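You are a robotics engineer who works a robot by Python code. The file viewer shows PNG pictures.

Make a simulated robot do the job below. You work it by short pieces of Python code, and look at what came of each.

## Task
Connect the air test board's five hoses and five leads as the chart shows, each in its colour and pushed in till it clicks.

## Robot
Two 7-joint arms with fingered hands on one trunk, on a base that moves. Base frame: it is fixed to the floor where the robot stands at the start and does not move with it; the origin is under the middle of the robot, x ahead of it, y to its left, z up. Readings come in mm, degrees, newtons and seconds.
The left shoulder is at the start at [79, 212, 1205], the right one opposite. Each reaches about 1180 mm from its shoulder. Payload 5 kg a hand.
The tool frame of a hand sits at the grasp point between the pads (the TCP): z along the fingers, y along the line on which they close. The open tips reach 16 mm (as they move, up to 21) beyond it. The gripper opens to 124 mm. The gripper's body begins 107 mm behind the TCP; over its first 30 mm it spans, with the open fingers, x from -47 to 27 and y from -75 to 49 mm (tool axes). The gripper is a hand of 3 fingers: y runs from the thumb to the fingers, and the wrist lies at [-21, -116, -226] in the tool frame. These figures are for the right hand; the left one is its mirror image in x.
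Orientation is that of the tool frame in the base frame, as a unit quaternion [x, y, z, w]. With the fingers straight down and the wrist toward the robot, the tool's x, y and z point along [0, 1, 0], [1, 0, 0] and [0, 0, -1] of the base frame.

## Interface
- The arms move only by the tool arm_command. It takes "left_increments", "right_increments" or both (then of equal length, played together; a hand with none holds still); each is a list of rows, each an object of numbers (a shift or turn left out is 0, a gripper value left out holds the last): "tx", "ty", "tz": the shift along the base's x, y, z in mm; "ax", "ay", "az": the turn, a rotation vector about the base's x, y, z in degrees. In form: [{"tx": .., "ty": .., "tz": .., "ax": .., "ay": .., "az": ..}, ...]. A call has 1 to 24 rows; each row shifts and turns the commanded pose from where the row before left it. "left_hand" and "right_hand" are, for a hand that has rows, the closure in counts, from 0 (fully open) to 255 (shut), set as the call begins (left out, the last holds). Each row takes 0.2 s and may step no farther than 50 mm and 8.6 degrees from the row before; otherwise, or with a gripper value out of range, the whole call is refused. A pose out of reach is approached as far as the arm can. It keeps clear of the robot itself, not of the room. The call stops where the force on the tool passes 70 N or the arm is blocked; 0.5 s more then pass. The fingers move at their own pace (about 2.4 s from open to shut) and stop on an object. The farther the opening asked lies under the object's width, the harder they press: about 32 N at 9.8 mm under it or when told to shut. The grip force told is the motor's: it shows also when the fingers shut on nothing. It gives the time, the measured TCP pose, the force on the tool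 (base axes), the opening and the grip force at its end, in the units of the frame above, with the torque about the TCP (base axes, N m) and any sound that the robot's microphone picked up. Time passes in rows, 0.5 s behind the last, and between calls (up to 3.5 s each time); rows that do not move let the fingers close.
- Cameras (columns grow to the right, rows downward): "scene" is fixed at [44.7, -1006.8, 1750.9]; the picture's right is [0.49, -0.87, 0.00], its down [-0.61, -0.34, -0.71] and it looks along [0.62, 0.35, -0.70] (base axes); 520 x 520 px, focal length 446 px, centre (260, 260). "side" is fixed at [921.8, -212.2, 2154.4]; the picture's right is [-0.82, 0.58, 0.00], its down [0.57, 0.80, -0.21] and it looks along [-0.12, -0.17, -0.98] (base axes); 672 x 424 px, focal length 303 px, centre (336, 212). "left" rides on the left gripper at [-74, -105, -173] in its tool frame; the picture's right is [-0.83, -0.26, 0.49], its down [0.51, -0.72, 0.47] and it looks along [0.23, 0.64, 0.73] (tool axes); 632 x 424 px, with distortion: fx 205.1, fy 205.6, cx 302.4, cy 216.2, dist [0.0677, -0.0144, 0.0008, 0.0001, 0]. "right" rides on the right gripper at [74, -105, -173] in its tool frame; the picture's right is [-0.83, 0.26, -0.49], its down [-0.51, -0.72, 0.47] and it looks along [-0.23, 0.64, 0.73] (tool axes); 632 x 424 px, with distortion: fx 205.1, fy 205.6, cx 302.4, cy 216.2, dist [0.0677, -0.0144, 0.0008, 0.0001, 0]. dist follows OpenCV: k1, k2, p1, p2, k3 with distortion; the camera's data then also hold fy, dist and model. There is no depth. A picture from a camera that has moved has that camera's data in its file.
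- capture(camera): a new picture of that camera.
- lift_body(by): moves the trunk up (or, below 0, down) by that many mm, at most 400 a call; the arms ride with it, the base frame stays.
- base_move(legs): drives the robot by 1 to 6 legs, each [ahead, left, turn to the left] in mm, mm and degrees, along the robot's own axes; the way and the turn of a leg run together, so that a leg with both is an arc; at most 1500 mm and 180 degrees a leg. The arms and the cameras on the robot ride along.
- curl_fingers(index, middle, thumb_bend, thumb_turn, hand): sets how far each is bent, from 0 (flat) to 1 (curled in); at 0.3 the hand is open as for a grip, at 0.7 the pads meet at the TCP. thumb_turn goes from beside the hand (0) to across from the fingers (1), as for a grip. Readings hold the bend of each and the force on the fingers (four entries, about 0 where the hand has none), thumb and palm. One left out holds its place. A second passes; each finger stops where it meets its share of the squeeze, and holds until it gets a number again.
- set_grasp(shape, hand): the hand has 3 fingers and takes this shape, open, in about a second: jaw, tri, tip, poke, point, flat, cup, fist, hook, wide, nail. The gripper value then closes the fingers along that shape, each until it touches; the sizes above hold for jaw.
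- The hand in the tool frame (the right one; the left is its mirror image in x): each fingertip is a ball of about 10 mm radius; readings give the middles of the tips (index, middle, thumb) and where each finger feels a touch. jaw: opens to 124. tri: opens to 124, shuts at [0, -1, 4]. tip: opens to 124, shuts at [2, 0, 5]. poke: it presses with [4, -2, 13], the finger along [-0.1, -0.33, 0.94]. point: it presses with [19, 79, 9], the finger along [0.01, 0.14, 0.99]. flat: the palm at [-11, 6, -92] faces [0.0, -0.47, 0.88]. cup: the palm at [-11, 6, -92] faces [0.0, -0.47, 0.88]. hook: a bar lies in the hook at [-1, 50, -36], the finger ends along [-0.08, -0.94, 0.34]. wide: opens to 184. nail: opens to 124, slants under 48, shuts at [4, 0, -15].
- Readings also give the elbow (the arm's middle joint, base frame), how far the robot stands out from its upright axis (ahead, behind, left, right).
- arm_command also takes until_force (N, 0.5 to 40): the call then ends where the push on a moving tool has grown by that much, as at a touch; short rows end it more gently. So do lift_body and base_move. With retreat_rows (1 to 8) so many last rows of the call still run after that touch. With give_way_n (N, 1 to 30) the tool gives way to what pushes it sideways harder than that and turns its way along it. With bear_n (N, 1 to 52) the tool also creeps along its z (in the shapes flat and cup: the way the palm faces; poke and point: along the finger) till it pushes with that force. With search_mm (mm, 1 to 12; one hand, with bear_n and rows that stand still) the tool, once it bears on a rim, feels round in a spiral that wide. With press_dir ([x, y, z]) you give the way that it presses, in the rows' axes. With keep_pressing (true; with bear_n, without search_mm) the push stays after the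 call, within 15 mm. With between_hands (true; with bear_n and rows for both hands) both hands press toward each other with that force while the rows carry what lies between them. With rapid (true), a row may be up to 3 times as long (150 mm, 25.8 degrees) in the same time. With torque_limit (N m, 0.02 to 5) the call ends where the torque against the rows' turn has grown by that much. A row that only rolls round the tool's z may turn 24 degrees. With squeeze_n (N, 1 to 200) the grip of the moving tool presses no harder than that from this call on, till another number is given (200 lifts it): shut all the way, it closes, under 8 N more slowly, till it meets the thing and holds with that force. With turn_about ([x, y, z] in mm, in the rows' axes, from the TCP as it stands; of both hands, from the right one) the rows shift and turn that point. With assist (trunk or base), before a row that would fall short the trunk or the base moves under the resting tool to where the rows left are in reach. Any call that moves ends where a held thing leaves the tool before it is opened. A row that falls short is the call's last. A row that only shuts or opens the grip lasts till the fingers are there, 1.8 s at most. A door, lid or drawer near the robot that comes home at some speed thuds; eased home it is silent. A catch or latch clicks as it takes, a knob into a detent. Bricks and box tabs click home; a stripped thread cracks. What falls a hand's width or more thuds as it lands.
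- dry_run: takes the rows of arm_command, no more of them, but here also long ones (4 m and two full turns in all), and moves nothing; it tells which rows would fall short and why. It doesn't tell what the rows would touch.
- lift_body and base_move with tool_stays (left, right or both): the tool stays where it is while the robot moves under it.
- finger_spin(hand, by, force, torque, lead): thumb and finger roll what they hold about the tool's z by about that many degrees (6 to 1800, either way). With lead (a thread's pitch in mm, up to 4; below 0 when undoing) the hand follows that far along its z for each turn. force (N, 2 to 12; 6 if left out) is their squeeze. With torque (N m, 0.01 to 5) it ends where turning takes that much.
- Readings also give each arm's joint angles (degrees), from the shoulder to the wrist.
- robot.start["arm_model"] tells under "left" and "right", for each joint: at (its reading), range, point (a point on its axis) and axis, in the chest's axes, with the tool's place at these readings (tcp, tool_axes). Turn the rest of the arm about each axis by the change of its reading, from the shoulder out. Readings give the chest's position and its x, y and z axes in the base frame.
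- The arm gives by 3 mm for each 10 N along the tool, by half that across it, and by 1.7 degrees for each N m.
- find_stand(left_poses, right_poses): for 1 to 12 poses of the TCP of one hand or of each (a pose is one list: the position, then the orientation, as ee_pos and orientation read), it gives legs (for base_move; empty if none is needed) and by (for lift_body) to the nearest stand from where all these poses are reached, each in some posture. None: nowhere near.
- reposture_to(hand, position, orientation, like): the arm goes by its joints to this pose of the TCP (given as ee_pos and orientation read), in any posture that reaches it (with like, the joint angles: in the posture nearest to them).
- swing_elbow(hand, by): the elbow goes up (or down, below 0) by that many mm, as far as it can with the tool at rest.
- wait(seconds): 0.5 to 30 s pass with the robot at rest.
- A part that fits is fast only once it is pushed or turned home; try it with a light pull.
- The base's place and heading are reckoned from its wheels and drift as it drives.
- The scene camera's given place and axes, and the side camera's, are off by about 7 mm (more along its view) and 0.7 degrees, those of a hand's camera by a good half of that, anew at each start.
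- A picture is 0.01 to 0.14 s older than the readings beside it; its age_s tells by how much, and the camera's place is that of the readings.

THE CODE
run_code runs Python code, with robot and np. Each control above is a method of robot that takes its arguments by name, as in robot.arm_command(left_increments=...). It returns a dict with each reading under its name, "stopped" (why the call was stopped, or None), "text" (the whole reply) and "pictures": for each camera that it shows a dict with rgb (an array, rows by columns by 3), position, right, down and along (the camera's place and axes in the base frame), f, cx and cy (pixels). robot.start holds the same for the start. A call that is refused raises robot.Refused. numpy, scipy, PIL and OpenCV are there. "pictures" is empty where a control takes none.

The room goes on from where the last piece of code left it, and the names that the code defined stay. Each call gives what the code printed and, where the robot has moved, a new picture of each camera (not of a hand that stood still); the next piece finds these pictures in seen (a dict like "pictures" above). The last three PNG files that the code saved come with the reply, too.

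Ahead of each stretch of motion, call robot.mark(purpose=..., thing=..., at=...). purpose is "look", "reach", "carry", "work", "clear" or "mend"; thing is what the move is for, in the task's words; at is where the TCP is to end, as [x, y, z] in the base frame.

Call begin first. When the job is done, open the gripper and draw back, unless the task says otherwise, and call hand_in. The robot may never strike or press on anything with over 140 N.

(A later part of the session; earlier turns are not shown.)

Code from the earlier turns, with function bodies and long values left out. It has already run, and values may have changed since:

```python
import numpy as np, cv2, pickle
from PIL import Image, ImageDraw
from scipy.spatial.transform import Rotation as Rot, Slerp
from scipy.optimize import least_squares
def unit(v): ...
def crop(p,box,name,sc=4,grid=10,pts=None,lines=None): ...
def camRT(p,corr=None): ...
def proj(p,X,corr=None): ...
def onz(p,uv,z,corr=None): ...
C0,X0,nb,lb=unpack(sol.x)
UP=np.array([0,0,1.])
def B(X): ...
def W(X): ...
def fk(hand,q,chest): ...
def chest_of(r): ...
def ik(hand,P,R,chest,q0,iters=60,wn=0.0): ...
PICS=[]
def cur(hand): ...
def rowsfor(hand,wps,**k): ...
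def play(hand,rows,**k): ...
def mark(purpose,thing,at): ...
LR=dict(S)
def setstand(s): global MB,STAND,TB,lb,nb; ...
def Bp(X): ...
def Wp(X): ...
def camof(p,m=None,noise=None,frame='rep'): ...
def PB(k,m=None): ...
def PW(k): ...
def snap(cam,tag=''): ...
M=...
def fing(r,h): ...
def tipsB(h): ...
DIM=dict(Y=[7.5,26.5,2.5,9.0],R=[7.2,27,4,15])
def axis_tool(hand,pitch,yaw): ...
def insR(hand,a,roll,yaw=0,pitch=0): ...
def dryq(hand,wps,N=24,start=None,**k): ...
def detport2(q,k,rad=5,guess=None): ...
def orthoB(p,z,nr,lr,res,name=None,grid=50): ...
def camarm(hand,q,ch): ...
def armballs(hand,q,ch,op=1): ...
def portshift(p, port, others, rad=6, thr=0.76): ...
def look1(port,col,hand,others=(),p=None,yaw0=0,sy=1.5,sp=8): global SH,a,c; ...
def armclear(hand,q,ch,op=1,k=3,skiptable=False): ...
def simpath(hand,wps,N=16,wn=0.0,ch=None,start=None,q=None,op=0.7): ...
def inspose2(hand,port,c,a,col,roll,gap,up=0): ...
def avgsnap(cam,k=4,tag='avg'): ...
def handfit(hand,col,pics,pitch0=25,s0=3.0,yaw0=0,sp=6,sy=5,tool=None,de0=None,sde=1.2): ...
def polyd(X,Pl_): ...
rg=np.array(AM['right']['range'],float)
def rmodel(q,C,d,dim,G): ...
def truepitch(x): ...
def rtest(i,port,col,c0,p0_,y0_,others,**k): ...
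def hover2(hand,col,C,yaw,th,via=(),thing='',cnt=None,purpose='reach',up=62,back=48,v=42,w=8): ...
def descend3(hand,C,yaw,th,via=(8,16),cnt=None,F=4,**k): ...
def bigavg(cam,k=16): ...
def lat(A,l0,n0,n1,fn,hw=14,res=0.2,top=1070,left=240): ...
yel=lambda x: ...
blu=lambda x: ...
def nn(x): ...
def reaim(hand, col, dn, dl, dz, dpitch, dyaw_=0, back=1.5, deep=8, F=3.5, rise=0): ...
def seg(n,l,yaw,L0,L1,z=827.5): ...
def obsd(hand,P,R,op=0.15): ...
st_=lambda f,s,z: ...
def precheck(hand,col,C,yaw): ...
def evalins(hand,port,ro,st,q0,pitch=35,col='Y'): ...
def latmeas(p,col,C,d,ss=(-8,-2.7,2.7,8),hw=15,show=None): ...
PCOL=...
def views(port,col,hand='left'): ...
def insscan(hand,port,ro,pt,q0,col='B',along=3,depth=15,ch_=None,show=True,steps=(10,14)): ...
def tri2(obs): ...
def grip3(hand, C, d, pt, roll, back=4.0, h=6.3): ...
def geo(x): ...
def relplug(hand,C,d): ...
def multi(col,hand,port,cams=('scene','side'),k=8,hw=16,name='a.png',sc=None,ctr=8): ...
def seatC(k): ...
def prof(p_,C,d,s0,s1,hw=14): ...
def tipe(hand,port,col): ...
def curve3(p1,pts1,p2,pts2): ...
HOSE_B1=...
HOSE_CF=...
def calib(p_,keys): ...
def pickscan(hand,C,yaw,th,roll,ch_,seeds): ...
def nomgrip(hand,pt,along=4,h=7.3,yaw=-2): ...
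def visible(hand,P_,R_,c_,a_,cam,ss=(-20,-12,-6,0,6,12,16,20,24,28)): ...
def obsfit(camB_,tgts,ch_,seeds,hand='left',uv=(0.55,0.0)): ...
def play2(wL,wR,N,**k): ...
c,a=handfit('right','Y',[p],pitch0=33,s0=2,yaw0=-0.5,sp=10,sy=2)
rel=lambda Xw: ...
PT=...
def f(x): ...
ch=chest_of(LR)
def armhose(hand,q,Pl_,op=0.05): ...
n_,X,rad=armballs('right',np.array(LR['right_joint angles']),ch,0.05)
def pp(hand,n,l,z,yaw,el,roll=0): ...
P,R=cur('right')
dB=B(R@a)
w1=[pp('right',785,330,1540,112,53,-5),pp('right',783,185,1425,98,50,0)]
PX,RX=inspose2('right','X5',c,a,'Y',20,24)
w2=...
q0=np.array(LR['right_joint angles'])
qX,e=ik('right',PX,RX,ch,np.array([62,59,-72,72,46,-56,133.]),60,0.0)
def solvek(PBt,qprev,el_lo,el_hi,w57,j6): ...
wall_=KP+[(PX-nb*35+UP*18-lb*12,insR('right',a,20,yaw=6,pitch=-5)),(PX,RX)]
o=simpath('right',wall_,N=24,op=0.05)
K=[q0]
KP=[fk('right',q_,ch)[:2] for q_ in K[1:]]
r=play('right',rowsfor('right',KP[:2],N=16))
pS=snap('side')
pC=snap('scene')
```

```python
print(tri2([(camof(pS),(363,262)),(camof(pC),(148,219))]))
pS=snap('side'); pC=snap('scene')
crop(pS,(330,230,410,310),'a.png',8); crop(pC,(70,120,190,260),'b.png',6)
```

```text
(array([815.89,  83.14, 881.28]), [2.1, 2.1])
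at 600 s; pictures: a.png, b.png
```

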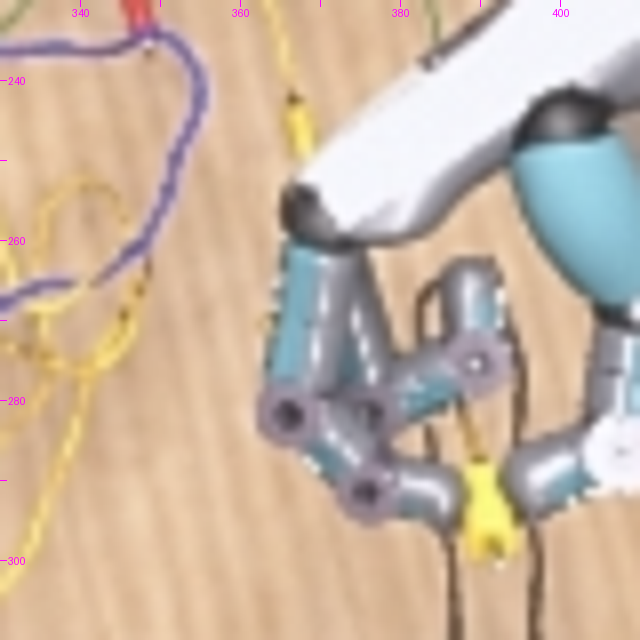

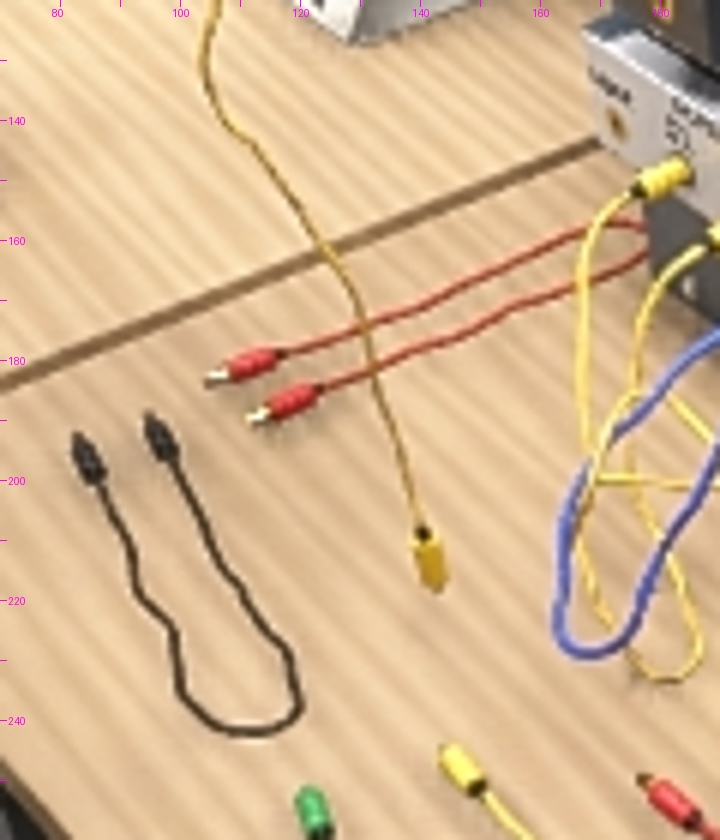

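```python
ch=chest_of(LR); print(Bp(onz(camof(pC),(141.5,213),878)))
K=[np.array(LR['right_joint angles'])]
for PBt,lo,hi,w57,j6 in (((818,172,1372),46,58,(108,82),-24),((822,85,1325),42,54,(102,88),-26),((832,-35,1235),36,48,(92,98),-28),((850,-170,1100),24,36,(72,115),-32),((900,-200,985),12,22,(55,128),-38)):
    K.append(solvek(np.array(PBt,float),K[-1],lo,hi,w57,j6))
KP=[fk('right',q_,ch)[:2] for q_ in K[1:]]
PX,RX=inspose2('right','X5',c,a,'Y',20,45,up=4); PX=PX+UP*12-lb*6
wR=KP+[(PX,RX)]
o=simpath('right',wR,N=12,op=0.05); print([armhose('right',x[2],HOSE_B1)[0] for x in o])
oo=obsfit(np.array([1012,330,1230.]),('X5','S4','A2','COIL'),ch,[[83,5,-65,56,75,-25,-60]]); QOBS=oo[0][1]
ql=np.array(LR['left_joint angles']); wL=[]
for s in (0.25,0.5,0.75,1.0):
    q_=ql+(QOBS-ql)*s; p_,R_,pts,axs=fk('left',q_,ch); wL.append((p_,R_)); print(s,np.round(Bp(p_)),armclear('left',q_,ch,0.2,2))
o=simpath('left',wL,N=12,op=0.2); print(dryq('left',wL),dryq('right',wR),len(rowsfor('left',wL,v=45,w=8)),len(rowsfor('right',wR,v=36,w=6)))
```

```text
[819.76 124.71 878.  ]
[ 818.  172. 1372.] [106.  88. -92. 123. 112. -25.  82.] el 46 yaw 55 y [ 0.92 -0.23 -0.33] elbow [ 280. -241. 1382.]
[ 822.   85. 1325.] [105.  94. -94. 121. 103. -26.  88.] el 42 yaw 44 y [ 0.84 -0.4  -0.37] elbow [ 229. -243. 1373.]
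[ 832.  -35. 1235.] [ 114.   99. -110.  115.   94.  -28.   98.] el 36 yaw 25 y [ 0.65 -0.57 -0.5 ] elbow [ 193. -241. 1352.]
[ 850. -170. 1100.] [ 119.   96. -125.  104.   73.  -31.  117.] el 22 yaw 9 y [ 0.34 -0.78 -0.53] elbow [ 216. -242. 1348.]
[ 900. -200.  985.] [  87.   82. -103.   94.   54.  -37.  137.] el 11 yaw 4 y [ 0.14 -0.9  -0.42] elbow [ 324. -234. 1349.]
  worst ((62, 'hub', 'index'), array([ 982., -159.,  882.]), array([  86.,   64., -110.,   79.,   49.,  -43.,  149.]), np.float64(0.0), array([ 460., -181., 1313.]))
  end ((62, 'hub', 'index'), array([ 982., -159.,  882.]), array([  86.,   64., -110.,   79.,   49.,  -43.,  149.]), np.float64(0.0), array([ 460., -181., 1313.])) max err 0.0
[321, 295, 245, 214, 179, 167, 167, 162, 129, 114, 100, 55]
0.0 [ 83.   5. -66.  54.  86. -24. -65.] TCP [1189.  208. 1219.] cam [1012.  330. 1230.] x [0.7 0.3 0.7] z [ 0.7 -0.3 -0.6] el [ 700.  667. 1268.] wr [1038.  385. 1321.] [(65, 'plate', 'thumb')] (7, 107)
0.25 [ 960.  687. 1230.] [(311, 'wall', 'index'), (360, 'plate', 'index')]
0.5 [1073.  553. 1227.] [(206, 'plate', 'index'), (222, 'wall', 'index')]
0.75 [1154.  389. 1222.] [(85, 'plate', 'index'), (160, 'wall', 'middle')]
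1.0 [1189.  208. 1219.] [(65, 'plate', 'thumb'), (82, 'knob', 'thumb')]
  worst ((56, 'plate', 'thumb'), array([1167.,  325., 1221.]), array([ 85.,  19., -71.,  67.,  84., -27., -39.]), np.float64(0.0), array([ 688.,  781., 1286.]))
  end ((65, 'plate', 'thumb'), array([1189.,  208., 1219.]), array([ 85.,   6., -69.,  54.,  90., -22., -65.]), np.float64(0.0), array([ 702.,  671., 1279.])) max err 0.0
every row is in reach every row is in reach 18 23
at 602 s; pictures: scene, side
```

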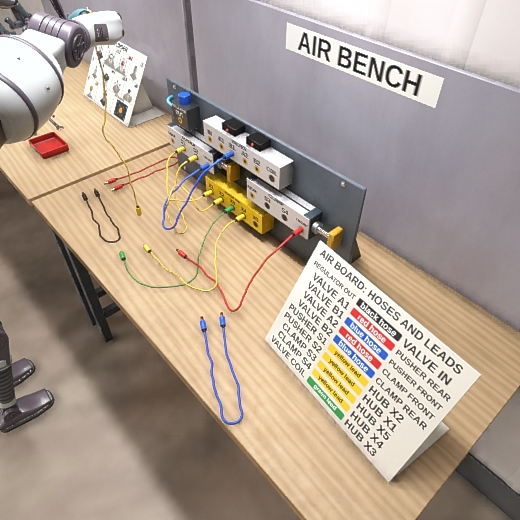

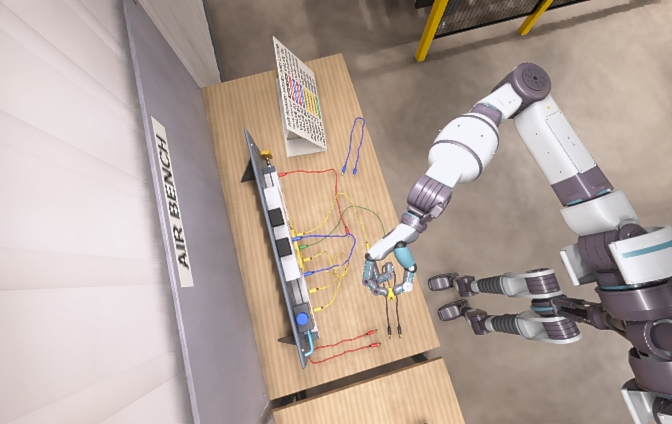

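```python
mark('carry','yellow lead to HUB X5',PW('X5')-nb*15)
r=play2(wL,wR,24); fing(r,'right')
pr=avgsnap('right',3,'X5'); pl=avgsnap('left',4,'obs'); pS=bigavg('side',6)
orthoB(pS,827.5,(620,1120),(-480,480),1.0,'a.png')
Image.fromarray(pl['rgb']).resize((1264,848),Image.BICUBIC).save('b.png')
c,a=handfit('right','Y',[pr],pitch0=31,s0=2.3,yaw0=0,sp=10,sy=2)
```

```text
stopped: None | t 607.7
  right B [ 987.81 -134.53  884.  ] F [ 0.28  0.1  -0.1 ] open 6.0 grip 14.8 q [87.1, 64.0, -112.0, 79.7, 48.5, -42.1, 150.4] el [ 465. -158. 1316.]
  left B [1195.25  229.99 1217.9 ] F [-0.32 -0.01 -0.2 ] open 23.9 grip 0.1 q [84.2, 5.4, -68.3, 53.9, 88.5, -22.5, -65.3] el [ 706.  693. 1274.]
   ['right_touch: [[5.4, 5.4, -10.2], -, [4.2, -9.2, -10.4]]', "left joints allow a turn about the tool's z of: [60.0, 0.0]", "right joints allow a turn about the tool's z of: [120.0, -70.0]"]
  tips [[7.1, 10.9, -15.1], [-13.2, -1.9, -71.5], [3.8, -15.9, -16.3]] ff [13.3, 0.0, 0.0, 0.0, 12.5, 0.0] bend [0.75, 1.0, 0.5, 1.0] mom [-0.    0.01 -0.01]
in hand: centre [ 5.25 -2.52 -7.16] pitch 19.4 yaw -2.7 along 2.6 dy 0.11 h 8.1 (prior 8.3) score 272
at 608 s; pictures: scene, right, left, side, a.png, b.png, fit.png
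```

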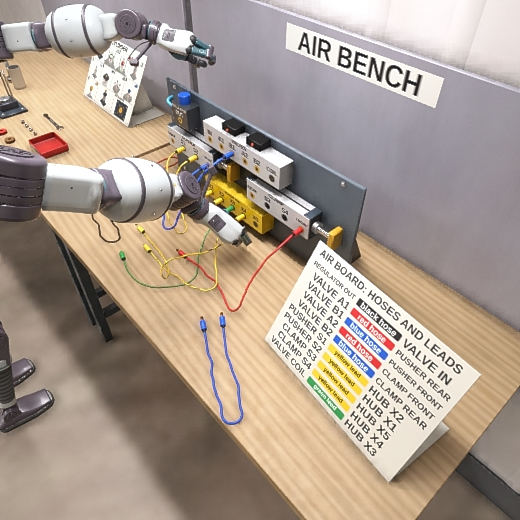

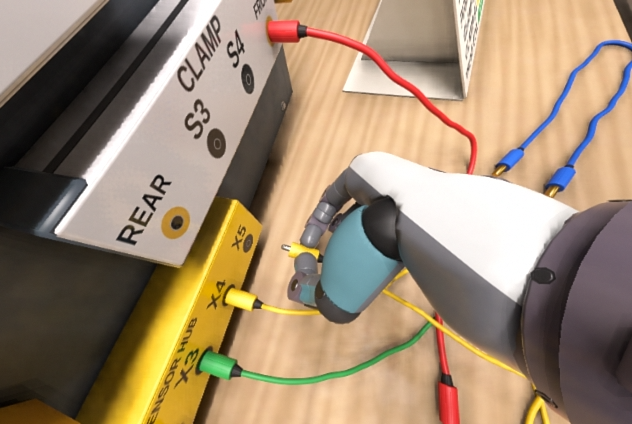

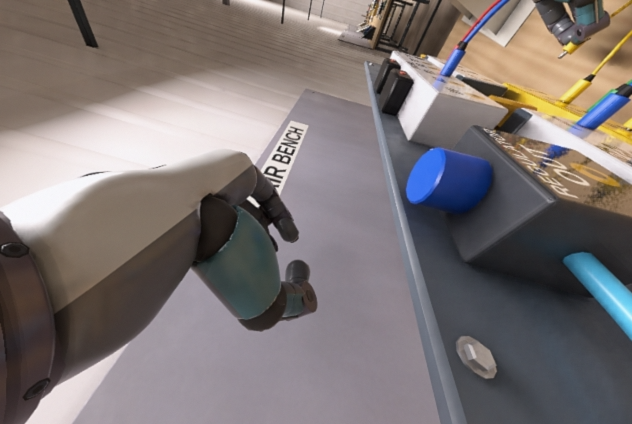

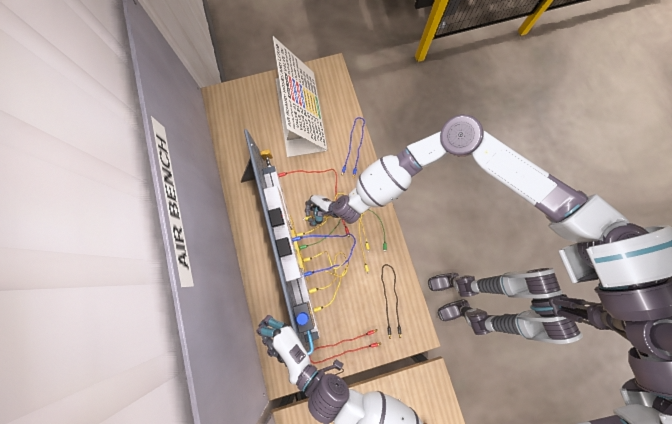

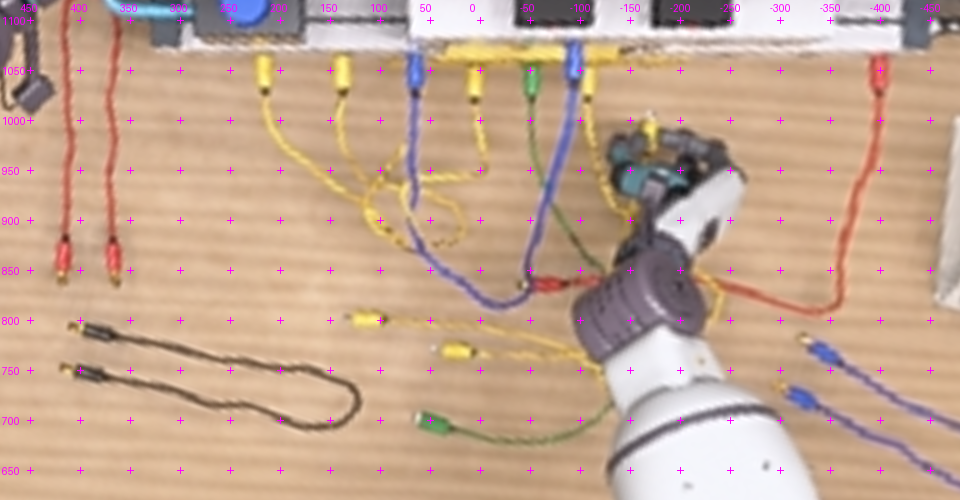

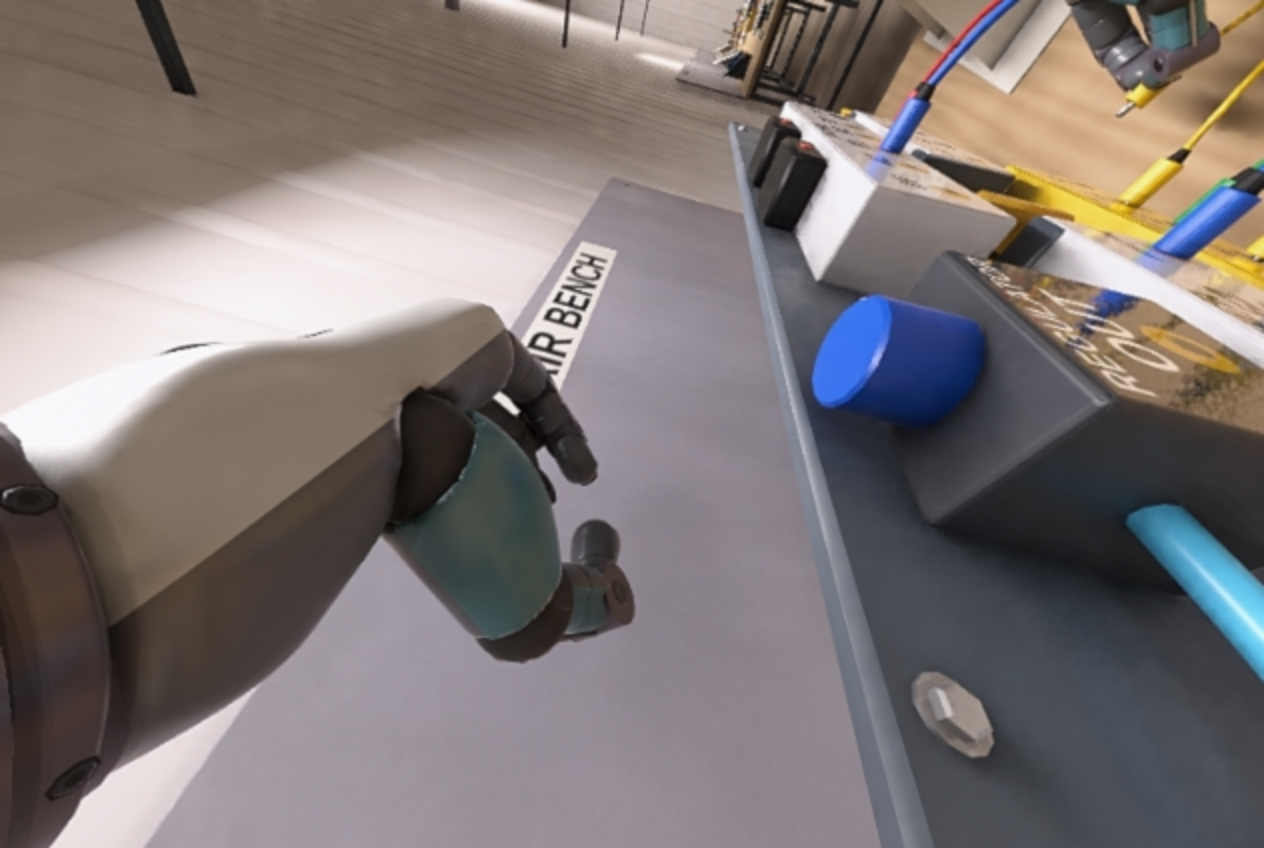

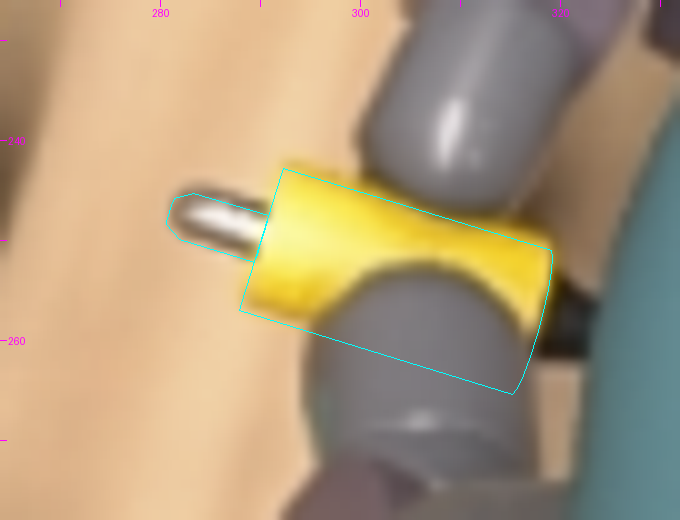

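```python
q=camof(pr); pr['obs']={}
for k in ('X5','CR','S3','S4'):
    u,v=detport2(q,k,8); print(k,np.round(u-proj(q,PW(k)),1),round(v,2))
    if v>0.7: pr['obs'][k]=u
def f(x):
    m=dict(M); m['stand']={**M['stand'],STAND:x}
    r1=((proj(camof(pr,m,None,'B'),np.array([PB(k) for k in pr['obs']]))-np.array(list(pr['obs'].values())))/0.3).ravel()
    r2=(proj(camof(PICS_reg,m,None,'B'),np.array([np.array(a_,float) for a_,b_ in PT]))-np.array([b_ for a_,b_ in PT])).ravel()/0.8
    return np.r_[r1,r2]
PICS_reg=[p_ for p_ in PICS if p_['tag']=='reg' and p_['cam']=='left'][-1]
o=least_squares(f,M['stand'][STAND],loss='soft_l1'); print(o.x,M['stand'][STAND],np.round(o.fun[:8]*0.3,1)); M['stand'][STAND]=o.x; setstand(STAND)
pl=bigavg('left',8); pS=bigavg('side',10); P,R=cur('right'); C=P+R@c; d=R@a
i1,u1=prof(pS,C,d,-35,40); i2,u2=prof(pl,C,d,-35,40); i3,u3=prof(pl,seatC('X4'),nb,-35,40); print(B(u1),B(u2),np.degrees(np.arcsin(B(d)[1:])))
Image.fromarray(np.vstack([i1,i2,i3])).save('a.png'); calib(pl,('X4','B1','PF')); calib(pS,('X4','X3','CF'))
```

```text
X5 [ 1.1 -1.8] 0.98
CR [ 1.5 -3.6] 0.9
S3 [ 1.8 -3.6] 0.97
S4 [ 2.1 -3.4] 0.96
[-20.66  -5.47 -22.9 ] [-20.44  -5.22 -21.49] [-0.1 -0.4  0.7  0.  -0.   1.  -0.4  1.3]
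[ 0.08  0.98 -0.2 ] [-0.25 -0.54  0.81] [-1.15 16.43]
   left X4 [ 0.   -0.63  0.78] -1.38 6.8 [-2.2 -1.7 -1.3 -0.3]
   left B1 [-0.   -0.35  0.94] 0.94 3.4 [0.6 0.7 0.9 1.6]
   left PF [-0.   -0.68  0.73] 1.31 -1.4 [1.6 1.3 1.3 1.1]
   side X4 [ 0.    0.99 -0.16] -0.47 -8.4 [ 0.6  0.1 -0.9 -1.7]
   side X3 [-0.    0.99 -0.12] -0.14 -0.4 [-0.1 -0.1 -0.2 -0.2]
   side CF [-0.    0.93 -0.36] -0.02 -1.8 [ 0.2  0.1 -0.1 -0.3]
at 608 s; pictures: a.png
```

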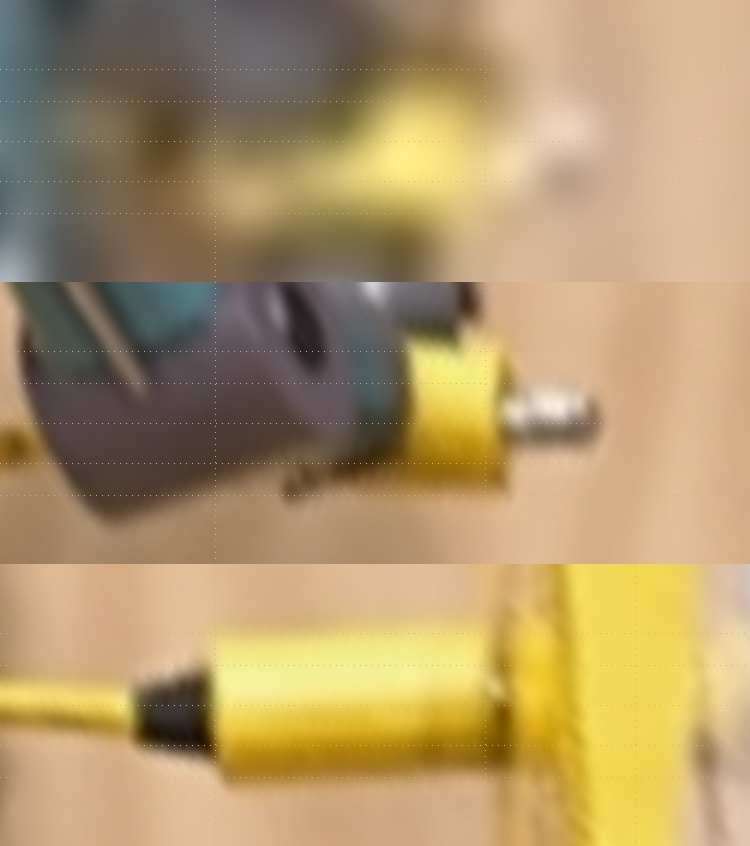

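```python
ch=chest_of(LR); a40=axis_tool('right',40,-1.5); R_=insR('right',a40,2,yaw=0); piv=np.array([4.8,-2.2,-10.3])
Pt=Wp([972,-222,829.3])-R_@piv; P,R=cur('right')
wps=[(Pt+UP*22,R_),(Pt,R_)]
o=simpath('right',wps,N=6,op=0.05); print([ (armhose('right',x[2],HOSE_B1),armhose('right',x[2],HOSE_CF)) for x in o],obsd('right',Pt,R_,0.03)[1],dryq('right',wps))
```

```text
worst ((43, 'table', 'palm'), array([ 975., -224.,  818.]), array([  79.,   59., -114.,   72.,   23.,  -48.,  170.]), np.float64(0.0), array([ 485., -157., 1271.]))
  end ((43, 'table', 'palm'), array([ 975., -224.,  818.]), array([  79.,   59., -114.,   72.,   23.,  -48.,  170.]), np.float64(0.0), array([ 485., -157., 1271.])) max err 0.0
[((56, 'fore0'), (78, 'palm')), ((43, 'fore0'), (81, 'palm')), ((34, 'fore0'), (77, 'palm')), ((40, 'fore0'), (53, 'palm')), ((25, 'fore0'), (57, 'palm')), ((22, 'fore0'), (52, 'palm'))] 2.5 every row is in reach
at 608 s; pictures: scene, side
```

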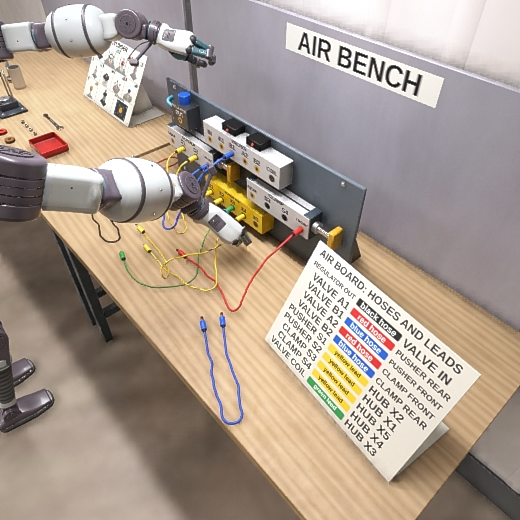

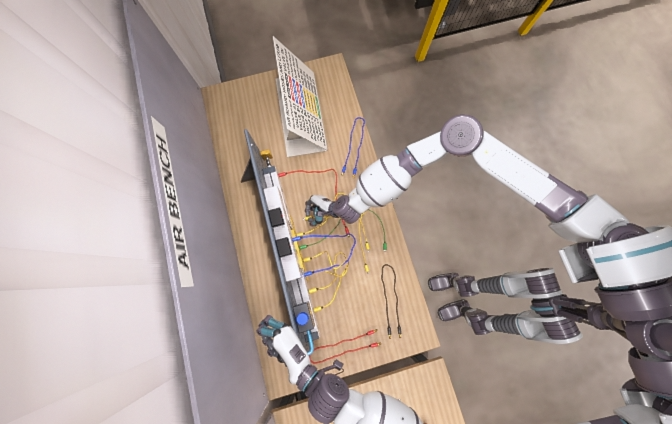

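```python
a39=axis_tool('right',39,-1.5); R_=insR('right',a39,1,yaw=18); Pt=Wp([985,-190,829.3])-R_@piv
wps=[(Pt+UP*14,R_)]
o=simpath('right',wps+[(Pt,R_)],N=6,op=0.05); print([ (armhose('right',x[2],HOSE_B1)[0],armhose('right',x[2],HOSE_CF)[0]) for x in o],obsd('right',Pt,R_,0.03)[1])
if o[-1][2][6]<164:
    mark('mend','yellow lead plug, pitched in the pinch',Pt)
    rows=rowsfor('right',wps,v=14,w=4)+[dict(tz=-3.0)]*2+[dict(tz=-2.0)]*4
    r=play('right',rows,until_force=3.5); fing(r,'right'); print('off',B(cur('right')[0]-Pt),tipsB('right'))
    p=avgsnap('right',3,'flat'); c,a=handfit('right','Y',[p],pitch0=36,s0=1.5,yaw0=-2,sp=8,sy=2); P,R=cur('right'); print(Bp(P+R@c),B(R@a))
```

```text
worst ((45, 'table', 'palm'), array([ 988., -191.,  818.]), array([  78.,   61., -112.,   72.,   15.,  -35.,  162.]), np.float64(0.0), array([ 471., -166., 1271.]))
  end ((45, 'table', 'palm'), array([ 988., -191.,  818.]), array([  78.,   61., -112.,   72.,   15.,  -35.,  162.]), np.float64(0.0), array([ 471., -166., 1271.])) max err 0.0
[(56, 80), (46, 85), (48, 74), (49, 65), (38, 72), (44, 64)] 2.4
stopped: stopped in row 14 (right hand): the force on the tool changed by as much as was asked; the commanded pose now lies on the row's line, as far along as the tool got | t 612.3
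  right B [ 993.49 -171.16  820.4 ] F [0.6  0.12 1.8 ] open 5.9 grip 23.1 q [70.5, 62.2, -100.3, 72.6, 15.3, -35.7, 155.4] el [ 458. -146. 1252.]
   ['right_touch: [[4.1, 4.8, -9.0], -, [3.4, -9.2, -9.4]]', "right joints allow a turn about the tool's z of: [120.0, -40.0]", "stopped in row 14 (right hand): the force on the tool changed by as much as was asked; the commanded pose now lies on the row's line, as far along as the tool got"]
  tips [[5.2, 11.7, -15.1], [-12.6, -3.5, -70.5], [3.8, -15.9, -16.3]] ff [19.3, 0.2, 0.0, 0.1, 19.8, 0.1] bend [0.75, 1.0, 0.5, 1.0] mom [ 0.01  0.04 -0.04]
off [-0.18 -2.92  2.16] [[986.2, -207.1, 835.2], [935.3, -206.9, 867.3], [976.6, -181.2, 835.8]]
in hand: centre [ 4.85 -1.93 -6.55] pitch 26.8 yaw -0.1 along 4.4 dy 0.17 h 8.0 (prior 8.3) score 253
[ 987.19 -192.47  828.58] [0.94 0.27 0.21]
at 612 s; pictures: scene, right, side, fit.png
```

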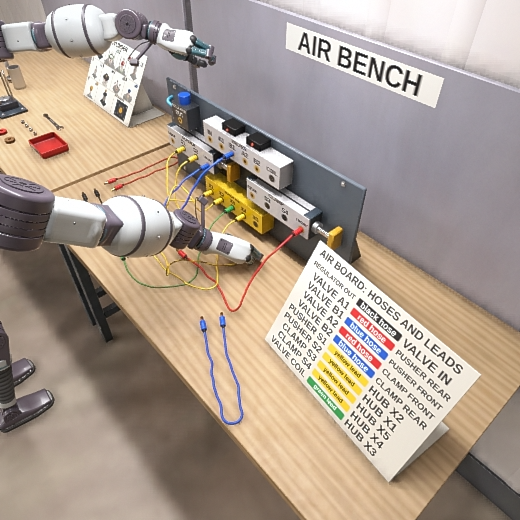

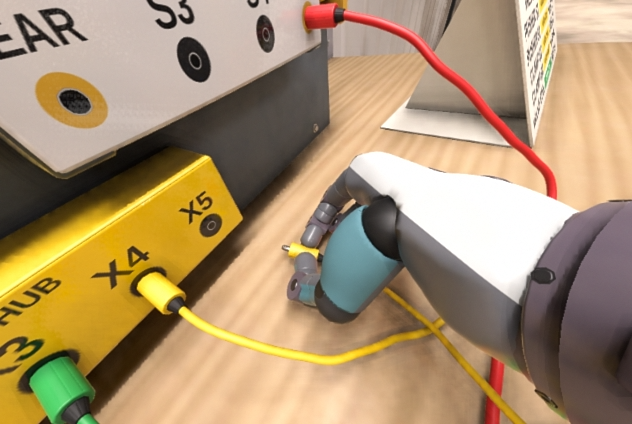

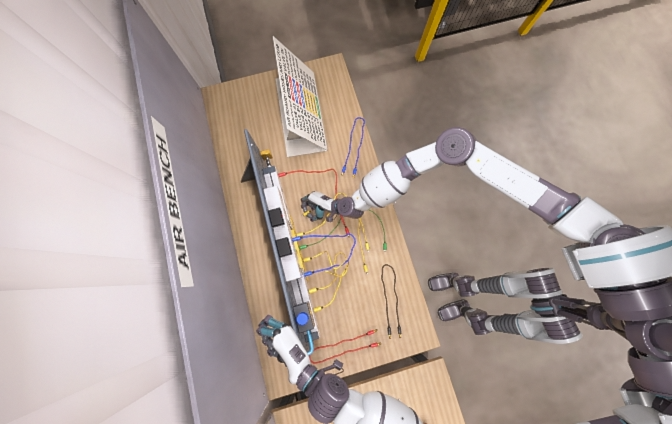

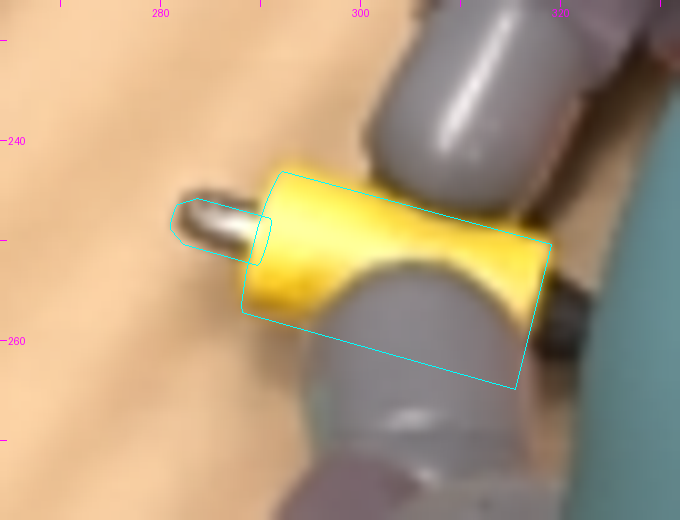

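```python
r=play('right',[dict(tz=-0.8),dict(tz=-1.2),dict(tz=-1.0),dict(tz=0)],right_hand=255,squeeze_n=4,until_force=7); fing(r,'right'); print('off',B(cur('right')[0]-Pt),tipsB('right'))
p=avgsnap('right',3,'flat'); c,a=handfit('right','Y',[p],pitch0=36,s0=2,yaw0=-2,sp=8,sy=2); P,R=cur('right'); print(Bp(P+R@c),B(R@a))
```

```text
stopped: None | t 613.6
  right B [ 993.07 -170.04  820.1 ] F [2.93 0.46 4.1 ] open 7.4 grip 5.0 q [70.3, 62.0, -100.2, 72.4, 15.2, -35.7, 155.5] el [ 457. -149. 1248.]
   ['right_touch: [[4.1, 4.8, -11.1], -, [1.8, -8.5, -13.1]]', "right joints allow a turn about the tool's z of: [120.0, -40.0]"]
  tips [[5.3, 12.3, -15.2], [-13.0, -2.7, -70.1], [3.6, -16.1, -17.5]] ff [5.3, 0.0, 0.0, 0.0, 4.7, 0.0] bend [0.75, 1.0, 0.5, 1.0] mom [-0.02  0.03 -0.02]
off [-0.6  -1.79  1.86] [[985.9, -206.6, 835.0], [935.1, -206.5, 866.4], [975.3, -180.1, 836.3]]
in hand: centre [ 4.62 -1.79 -6.05] pitch 29.8 yaw -0.5 along 5.3 dy 0.16 h 8.8 (prior 8.3) score 246
[ 986.93 -191.44  827.75] [0.95 0.28 0.16]
at 614 s; pictures: scene, side, fit.png
```

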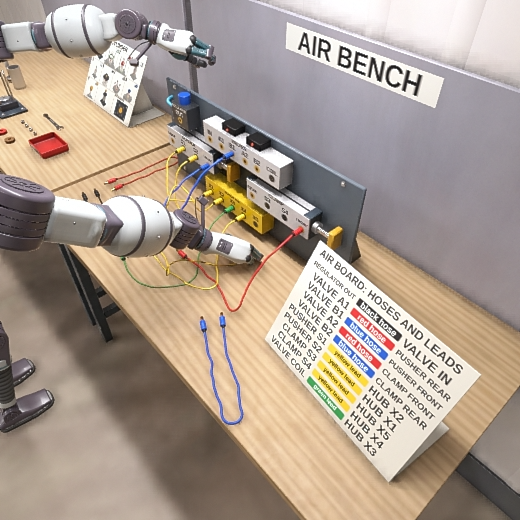

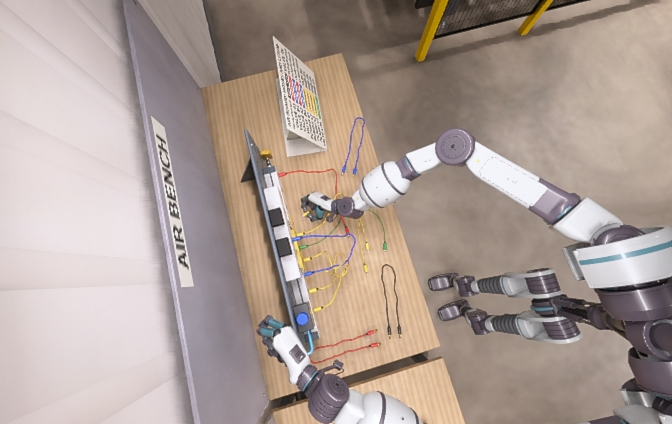

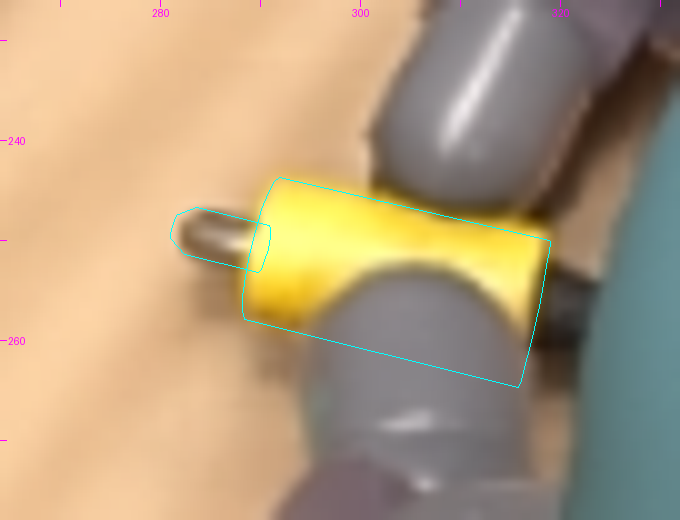

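```python
c,a=handfit('right','Y',[p],pitch0=35,s0=2.5,yaw0=-2,sp=2,sy=2,de0=7.5)
SH=np.zeros(3); PX,RX=inspose2('right','X5',c,a,'Y',19,20,up=0); P,R=cur('right')
wps=[(P+UP*22,R),(PX,RX)]; o=simpath('right',wps,N=6,op=0.05)
mark('carry','yellow lead to HUB X5',PW('X5')-nb*15)
r=play('right',[dict(tz=1.0)]+rowsfor('right',wps,v=12,w=4),right_hand=255,squeeze_n=200); fing(r,'right')
e=look1('X5','Y','right',others=('CR','S3','S4'),p=avgsnap('right',3,'X5'),yaw0=-2,sy=2,sp=8)
def obsv(port,col,hand='right',cal=('X4',),calS=('X3','X4'),k=8):
    global pO,pS
    oth='left' if hand=='right' else 'right'; pO=bigavg(oth,k); pS=bigavg('side',10); P,R=cur(hand); C=P+R@c; d=R@a
    i1,u1=prof(pS,C,d,-25,50); i2,u2=prof(pO,C,d,-25,50); i3,u3=prof(pO,PW(port)-nb*(DIM[col][1]/2+DIM[col][3]+15),nb,-25,50); print('side u',B(u1),'obs u',B(u2),'model tip',B(C+d*(DIM[col][1]/2+DIM[col][3])-PW(port)))
    Image.fromarray(np.vstack([i1,i2,i3])).save('a.png'); calib(pO,cal); calib(pS,calS)
obsv('X5','Y')
```

```text
in hand: centre [ 4.78 -1.71 -6.23] pitch 33.3 yaw 0.8 along 5.8 dy 0.12 h 8.3 (prior 7.5) score 239
  worst ((37, 'hub', 'index'), array([1006., -154.,  873.]), array([  79.,   61., -100.,   74.,   50.,  -46.,  143.]), np.float64(0.0), array([ 476., -165., 1284.]))
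  end ((37, 'hub', 'index'), array([1006., -154.,  873.]), array([  79.,   61., -100.,   74.,   50.,  -46.,  143.]), np.float64(0.0), array([ 476., -165., 1284.])) max err 0.0
stopped: None | t 616.3
  right B [1010.45 -130.25  870.9 ] F [0.19 0.07 0.5 ] open 5.1 grip 14.2 q [78.5, 61.0, -99.0, 74.1, 49.7, -46.6, 142.8] el [ 480. -144. 1282.]
   ['right_touch: [[2.4, 4.6, -7.5], -, [2.4, -8.8, -8.3]]', "right joints allow a turn about the tool's z of: [90.0, -70.0]"]
  tips [[6.4, 11.5, -14.6], [-12.7, -1.5, -71.4], [2.3, -15.7, -15.9]] ff [13.3, 0.1, 0.1, 0.0, 12.4, 0.1] bend [0.74, 1.0, 0.5, 1.0] mom [-0.01  0.01  0.  ]
in hand: centre [ 4.06 -2.17 -5.48] pitch 26.8 yaw 0.0 along 4.1 dy -0.07 h 8.9 (prior 8.3) score 279
  board shift [-2.4  -0.17  0.24] {'X5': [0.1, 0.0], 'CR': [-0.2, -0.2], 'S3': [-0.1, 0.0], 'S4': [-0.2, -0.0]}
  touch mid [ 2.4 -2.1 -7.9] tip - port [-18.89   1.27  -0.99] aim left -1.4 up 6.2 ray [ 0.27 -0.19 -0.94]
side u [ 0.05  0.98 -0.2 ] obs u [-0.1  -0.58  0.81] model tip [-21.29   1.09  -0.75]
   left X4 [-0.   -0.63  0.78] -2.83 6.6 [-3.6 -3.2 -2.8 -1.7]
   side X3 [-0.    0.99 -0.12] -0.14 0.2 [-0.1 -0.2 -0.2 -0.1]
   side X4 [ 0.    0.99 -0.16] -0.53 -8.0 [ 0.5  0.  -0.9 -1.7]
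at 616 s; pictures: scene, right, side, fit.png, a.png
```

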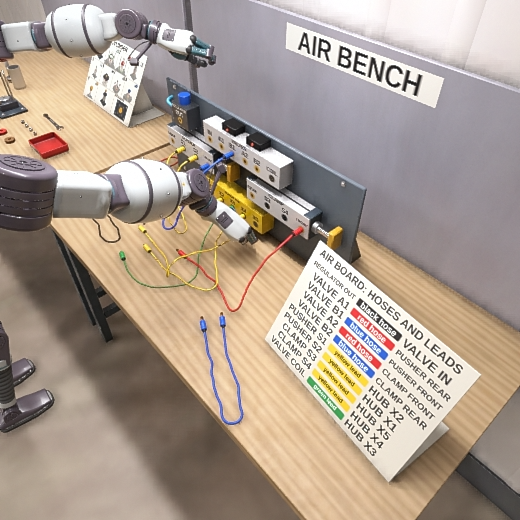

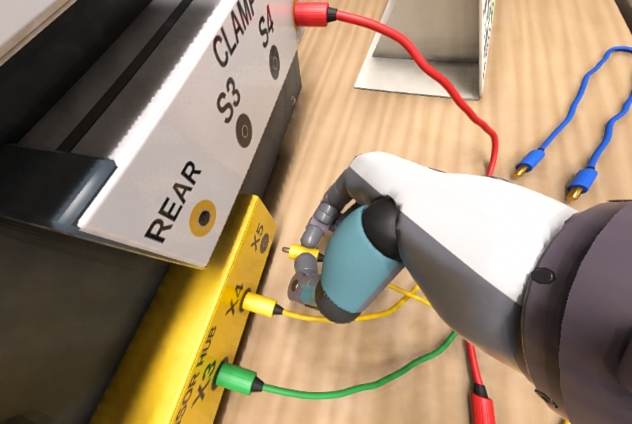

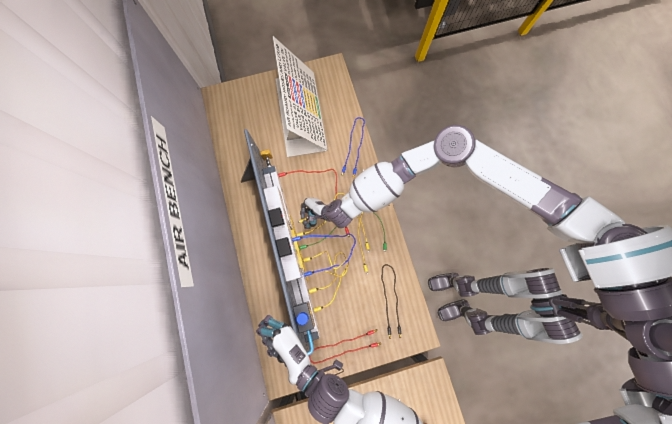

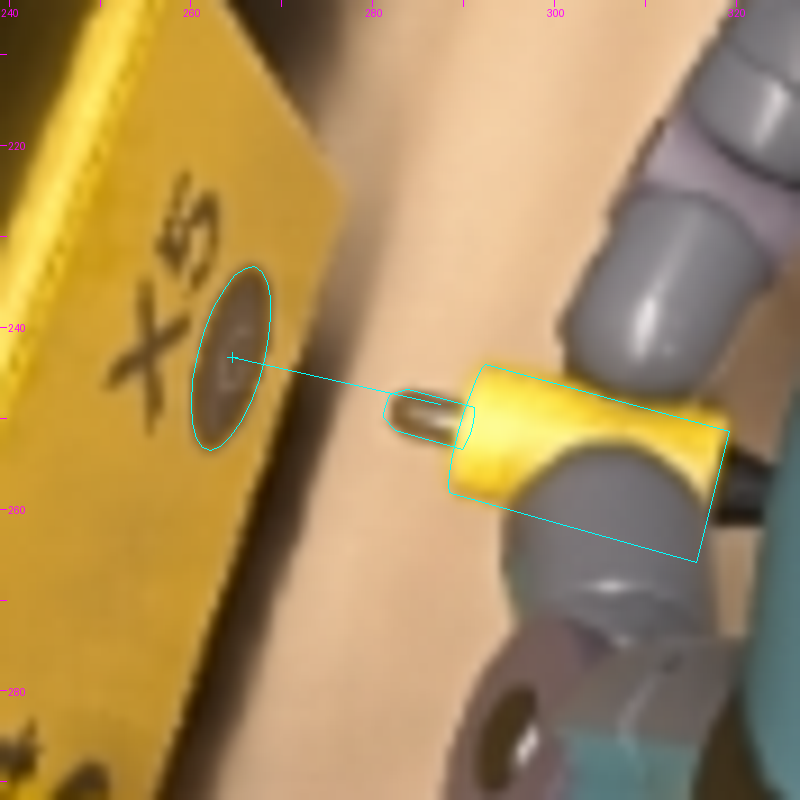

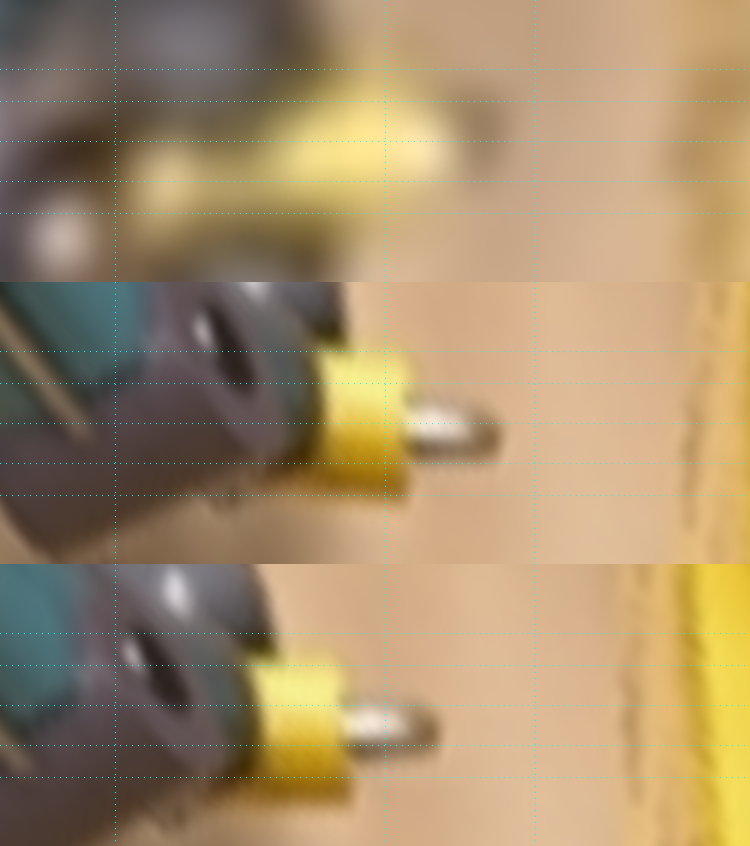

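```python
def strip(p_,O,s0=-62,s1=6,hw=12,k=14,g=0.8):
    q=camof(p_); cam=camRT(q)[1]; v=unit(O-12*nb-cam); u=unit(np.cross(v,nb)); u=u*np.sign(u@lb if abs(u@lb)>abs(u@UP) else u@UP)
    ts=np.arange(hw,-hw-.001,-1/k); ss=np.arange(s0,s1,1/k); X=O+ss[None,:,None]*nb+ts[:,None,None]*u; uv=proj(q,X).astype(np.float32)-0.5
    im=cv2.remap(p_['rgb'],uv[...,0],uv[...,1],cv2.INTER_CUBIC); im=(255*(im/255.)**g).astype(np.uint8); I=Image.fromarray(im); D=ImageDraw.Draw(I)
    for t in range(-10,11,2):
        y=(hw-t)*k
        for x in range(0,im.shape[1],14 if t else 4): D.point((x,y),fill=(0,255,255) if t else (255,0,255))
        D.text((2,y-5),str(t),fill=(255,0,255))
    for s in range(int(np.ceil(s0/10))*10,int(s1),10):
        x=(s-s0)*k; D.line([(x,0),(x,8)],fill=(255,0,255)); D.text((x+2,0),str(s),fill=(255,0,255))
    D.text((im.shape[1]-150,im.shape[0]-12),'%s u l%.2f z%.2f'%(p_['cam'],u@lb,u@UP),fill=(255,0,255))
    return np.array(I),B(u)[1:]
def both(port,pown,pobs,**k):
    i1,u1=strip(pown,PW(port)+SH,**k); i2,u2=strip(pobs,PW(port)+SH*[1,1,1],**k); Image.fromarray(np.vstack([i1,i2])).save('a.png'); global UU; UU=np.array([u1,u2]); print('u',UU)
pr=avgsnap('right',4,'X5'); both('X5',pr,pO)
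```

```text
u [[ 0.98 -0.21]
 [-0.58  0.81]]
at 616 s; pictures: a.png
```

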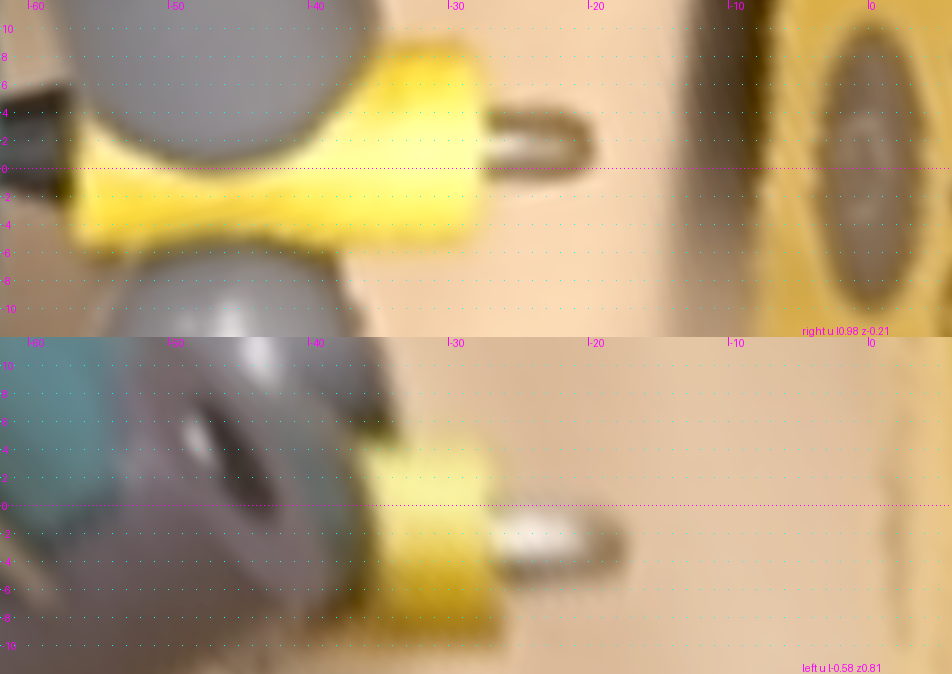

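```python
def step(hand,dn,dl,dz,thing,port,dyaw_=0,dup=0,F=5,tipn=None):
    # shift the plug's tip and turn the plug about it
    P,R=cur(hand); col=PCOL[port]; tip=P+R@(c+a*(DIM[col][1]/2+DIM[col][3])); T=Rot.from_rotvec(-lb*np.radians(dup)+UP*np.radians(dyaw_)).as_matrix()
    P2=tip+W([dn,dl,dz])+T@(P-tip); mark('work',thing,PW(port)-nb*15)
    r=play(hand,rowsfor(hand,[(P2,T@R)],v=6,w=2,ease=False),until_force=F); print('  moved',B(cur(hand)[0]-P),'missed by',B(cur(hand)[0]-P2)); return r
def see(port,others=(),hand='right',k=6,**kw):
    global SH,pr,pO
    pr=avgsnap(hand,4,port); pO=bigavg('left' if hand=='right' else 'right',k)
    if others is not None: SH=portshift(pr,port,others,thr=0.6)
    both(port,pr,pO,**kw)
def solve2(t1,t2): 
    x=np.linalg.solve(UU,[t1,t2]); print('l,z',x); return x
r=step('right',14.5,-1.9,-0.8,'yellow lead plug into HUB X5','X5',dup=1); see('X5',('CR','S3','S4')); calib(pO,('X4','PF'))
```

```text
stopped: None | t 617.4
  right B [1026.54 -131.56  869.6 ] F [ 0.12  0.26 -0.5 ] open 5.1 grip 14.6 q [78.2, 59.5, -98.4, 71.3, 50.2, -45.4, 141.6] el [ 490. -136. 1277.]
   ['right_touch: [[1.5, 5.3, -7.8], -, [3.3, -9.3, -8.4]]', "right joints allow a turn about the tool's z of: [90.0, -60.0]"]
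  moved [16.1 -1.3 -1.3] missed by [ 1.42  0.6  -0.09]
  board shift [-1.08  0.87  0.09] {'X5': [-0.0, 0.0], 'CR': [0.1, -0.1], 'S3': [0.1, 0.0], 'S4': [0.1, -0.2]}
u [[ 0.98 -0.2 ]
 [-0.58  0.81]]
   left X4 [-0.   -0.63  0.78] -2.79 5.4 [-3.3 -3.2 -3.  -1.7]
   left PF [-0.   -0.69  0.73] 0.14 -1.1 [ 0.3  0.2  0.1 -0. ]
at 617 s; pictures: scene, right, side, a.png
```

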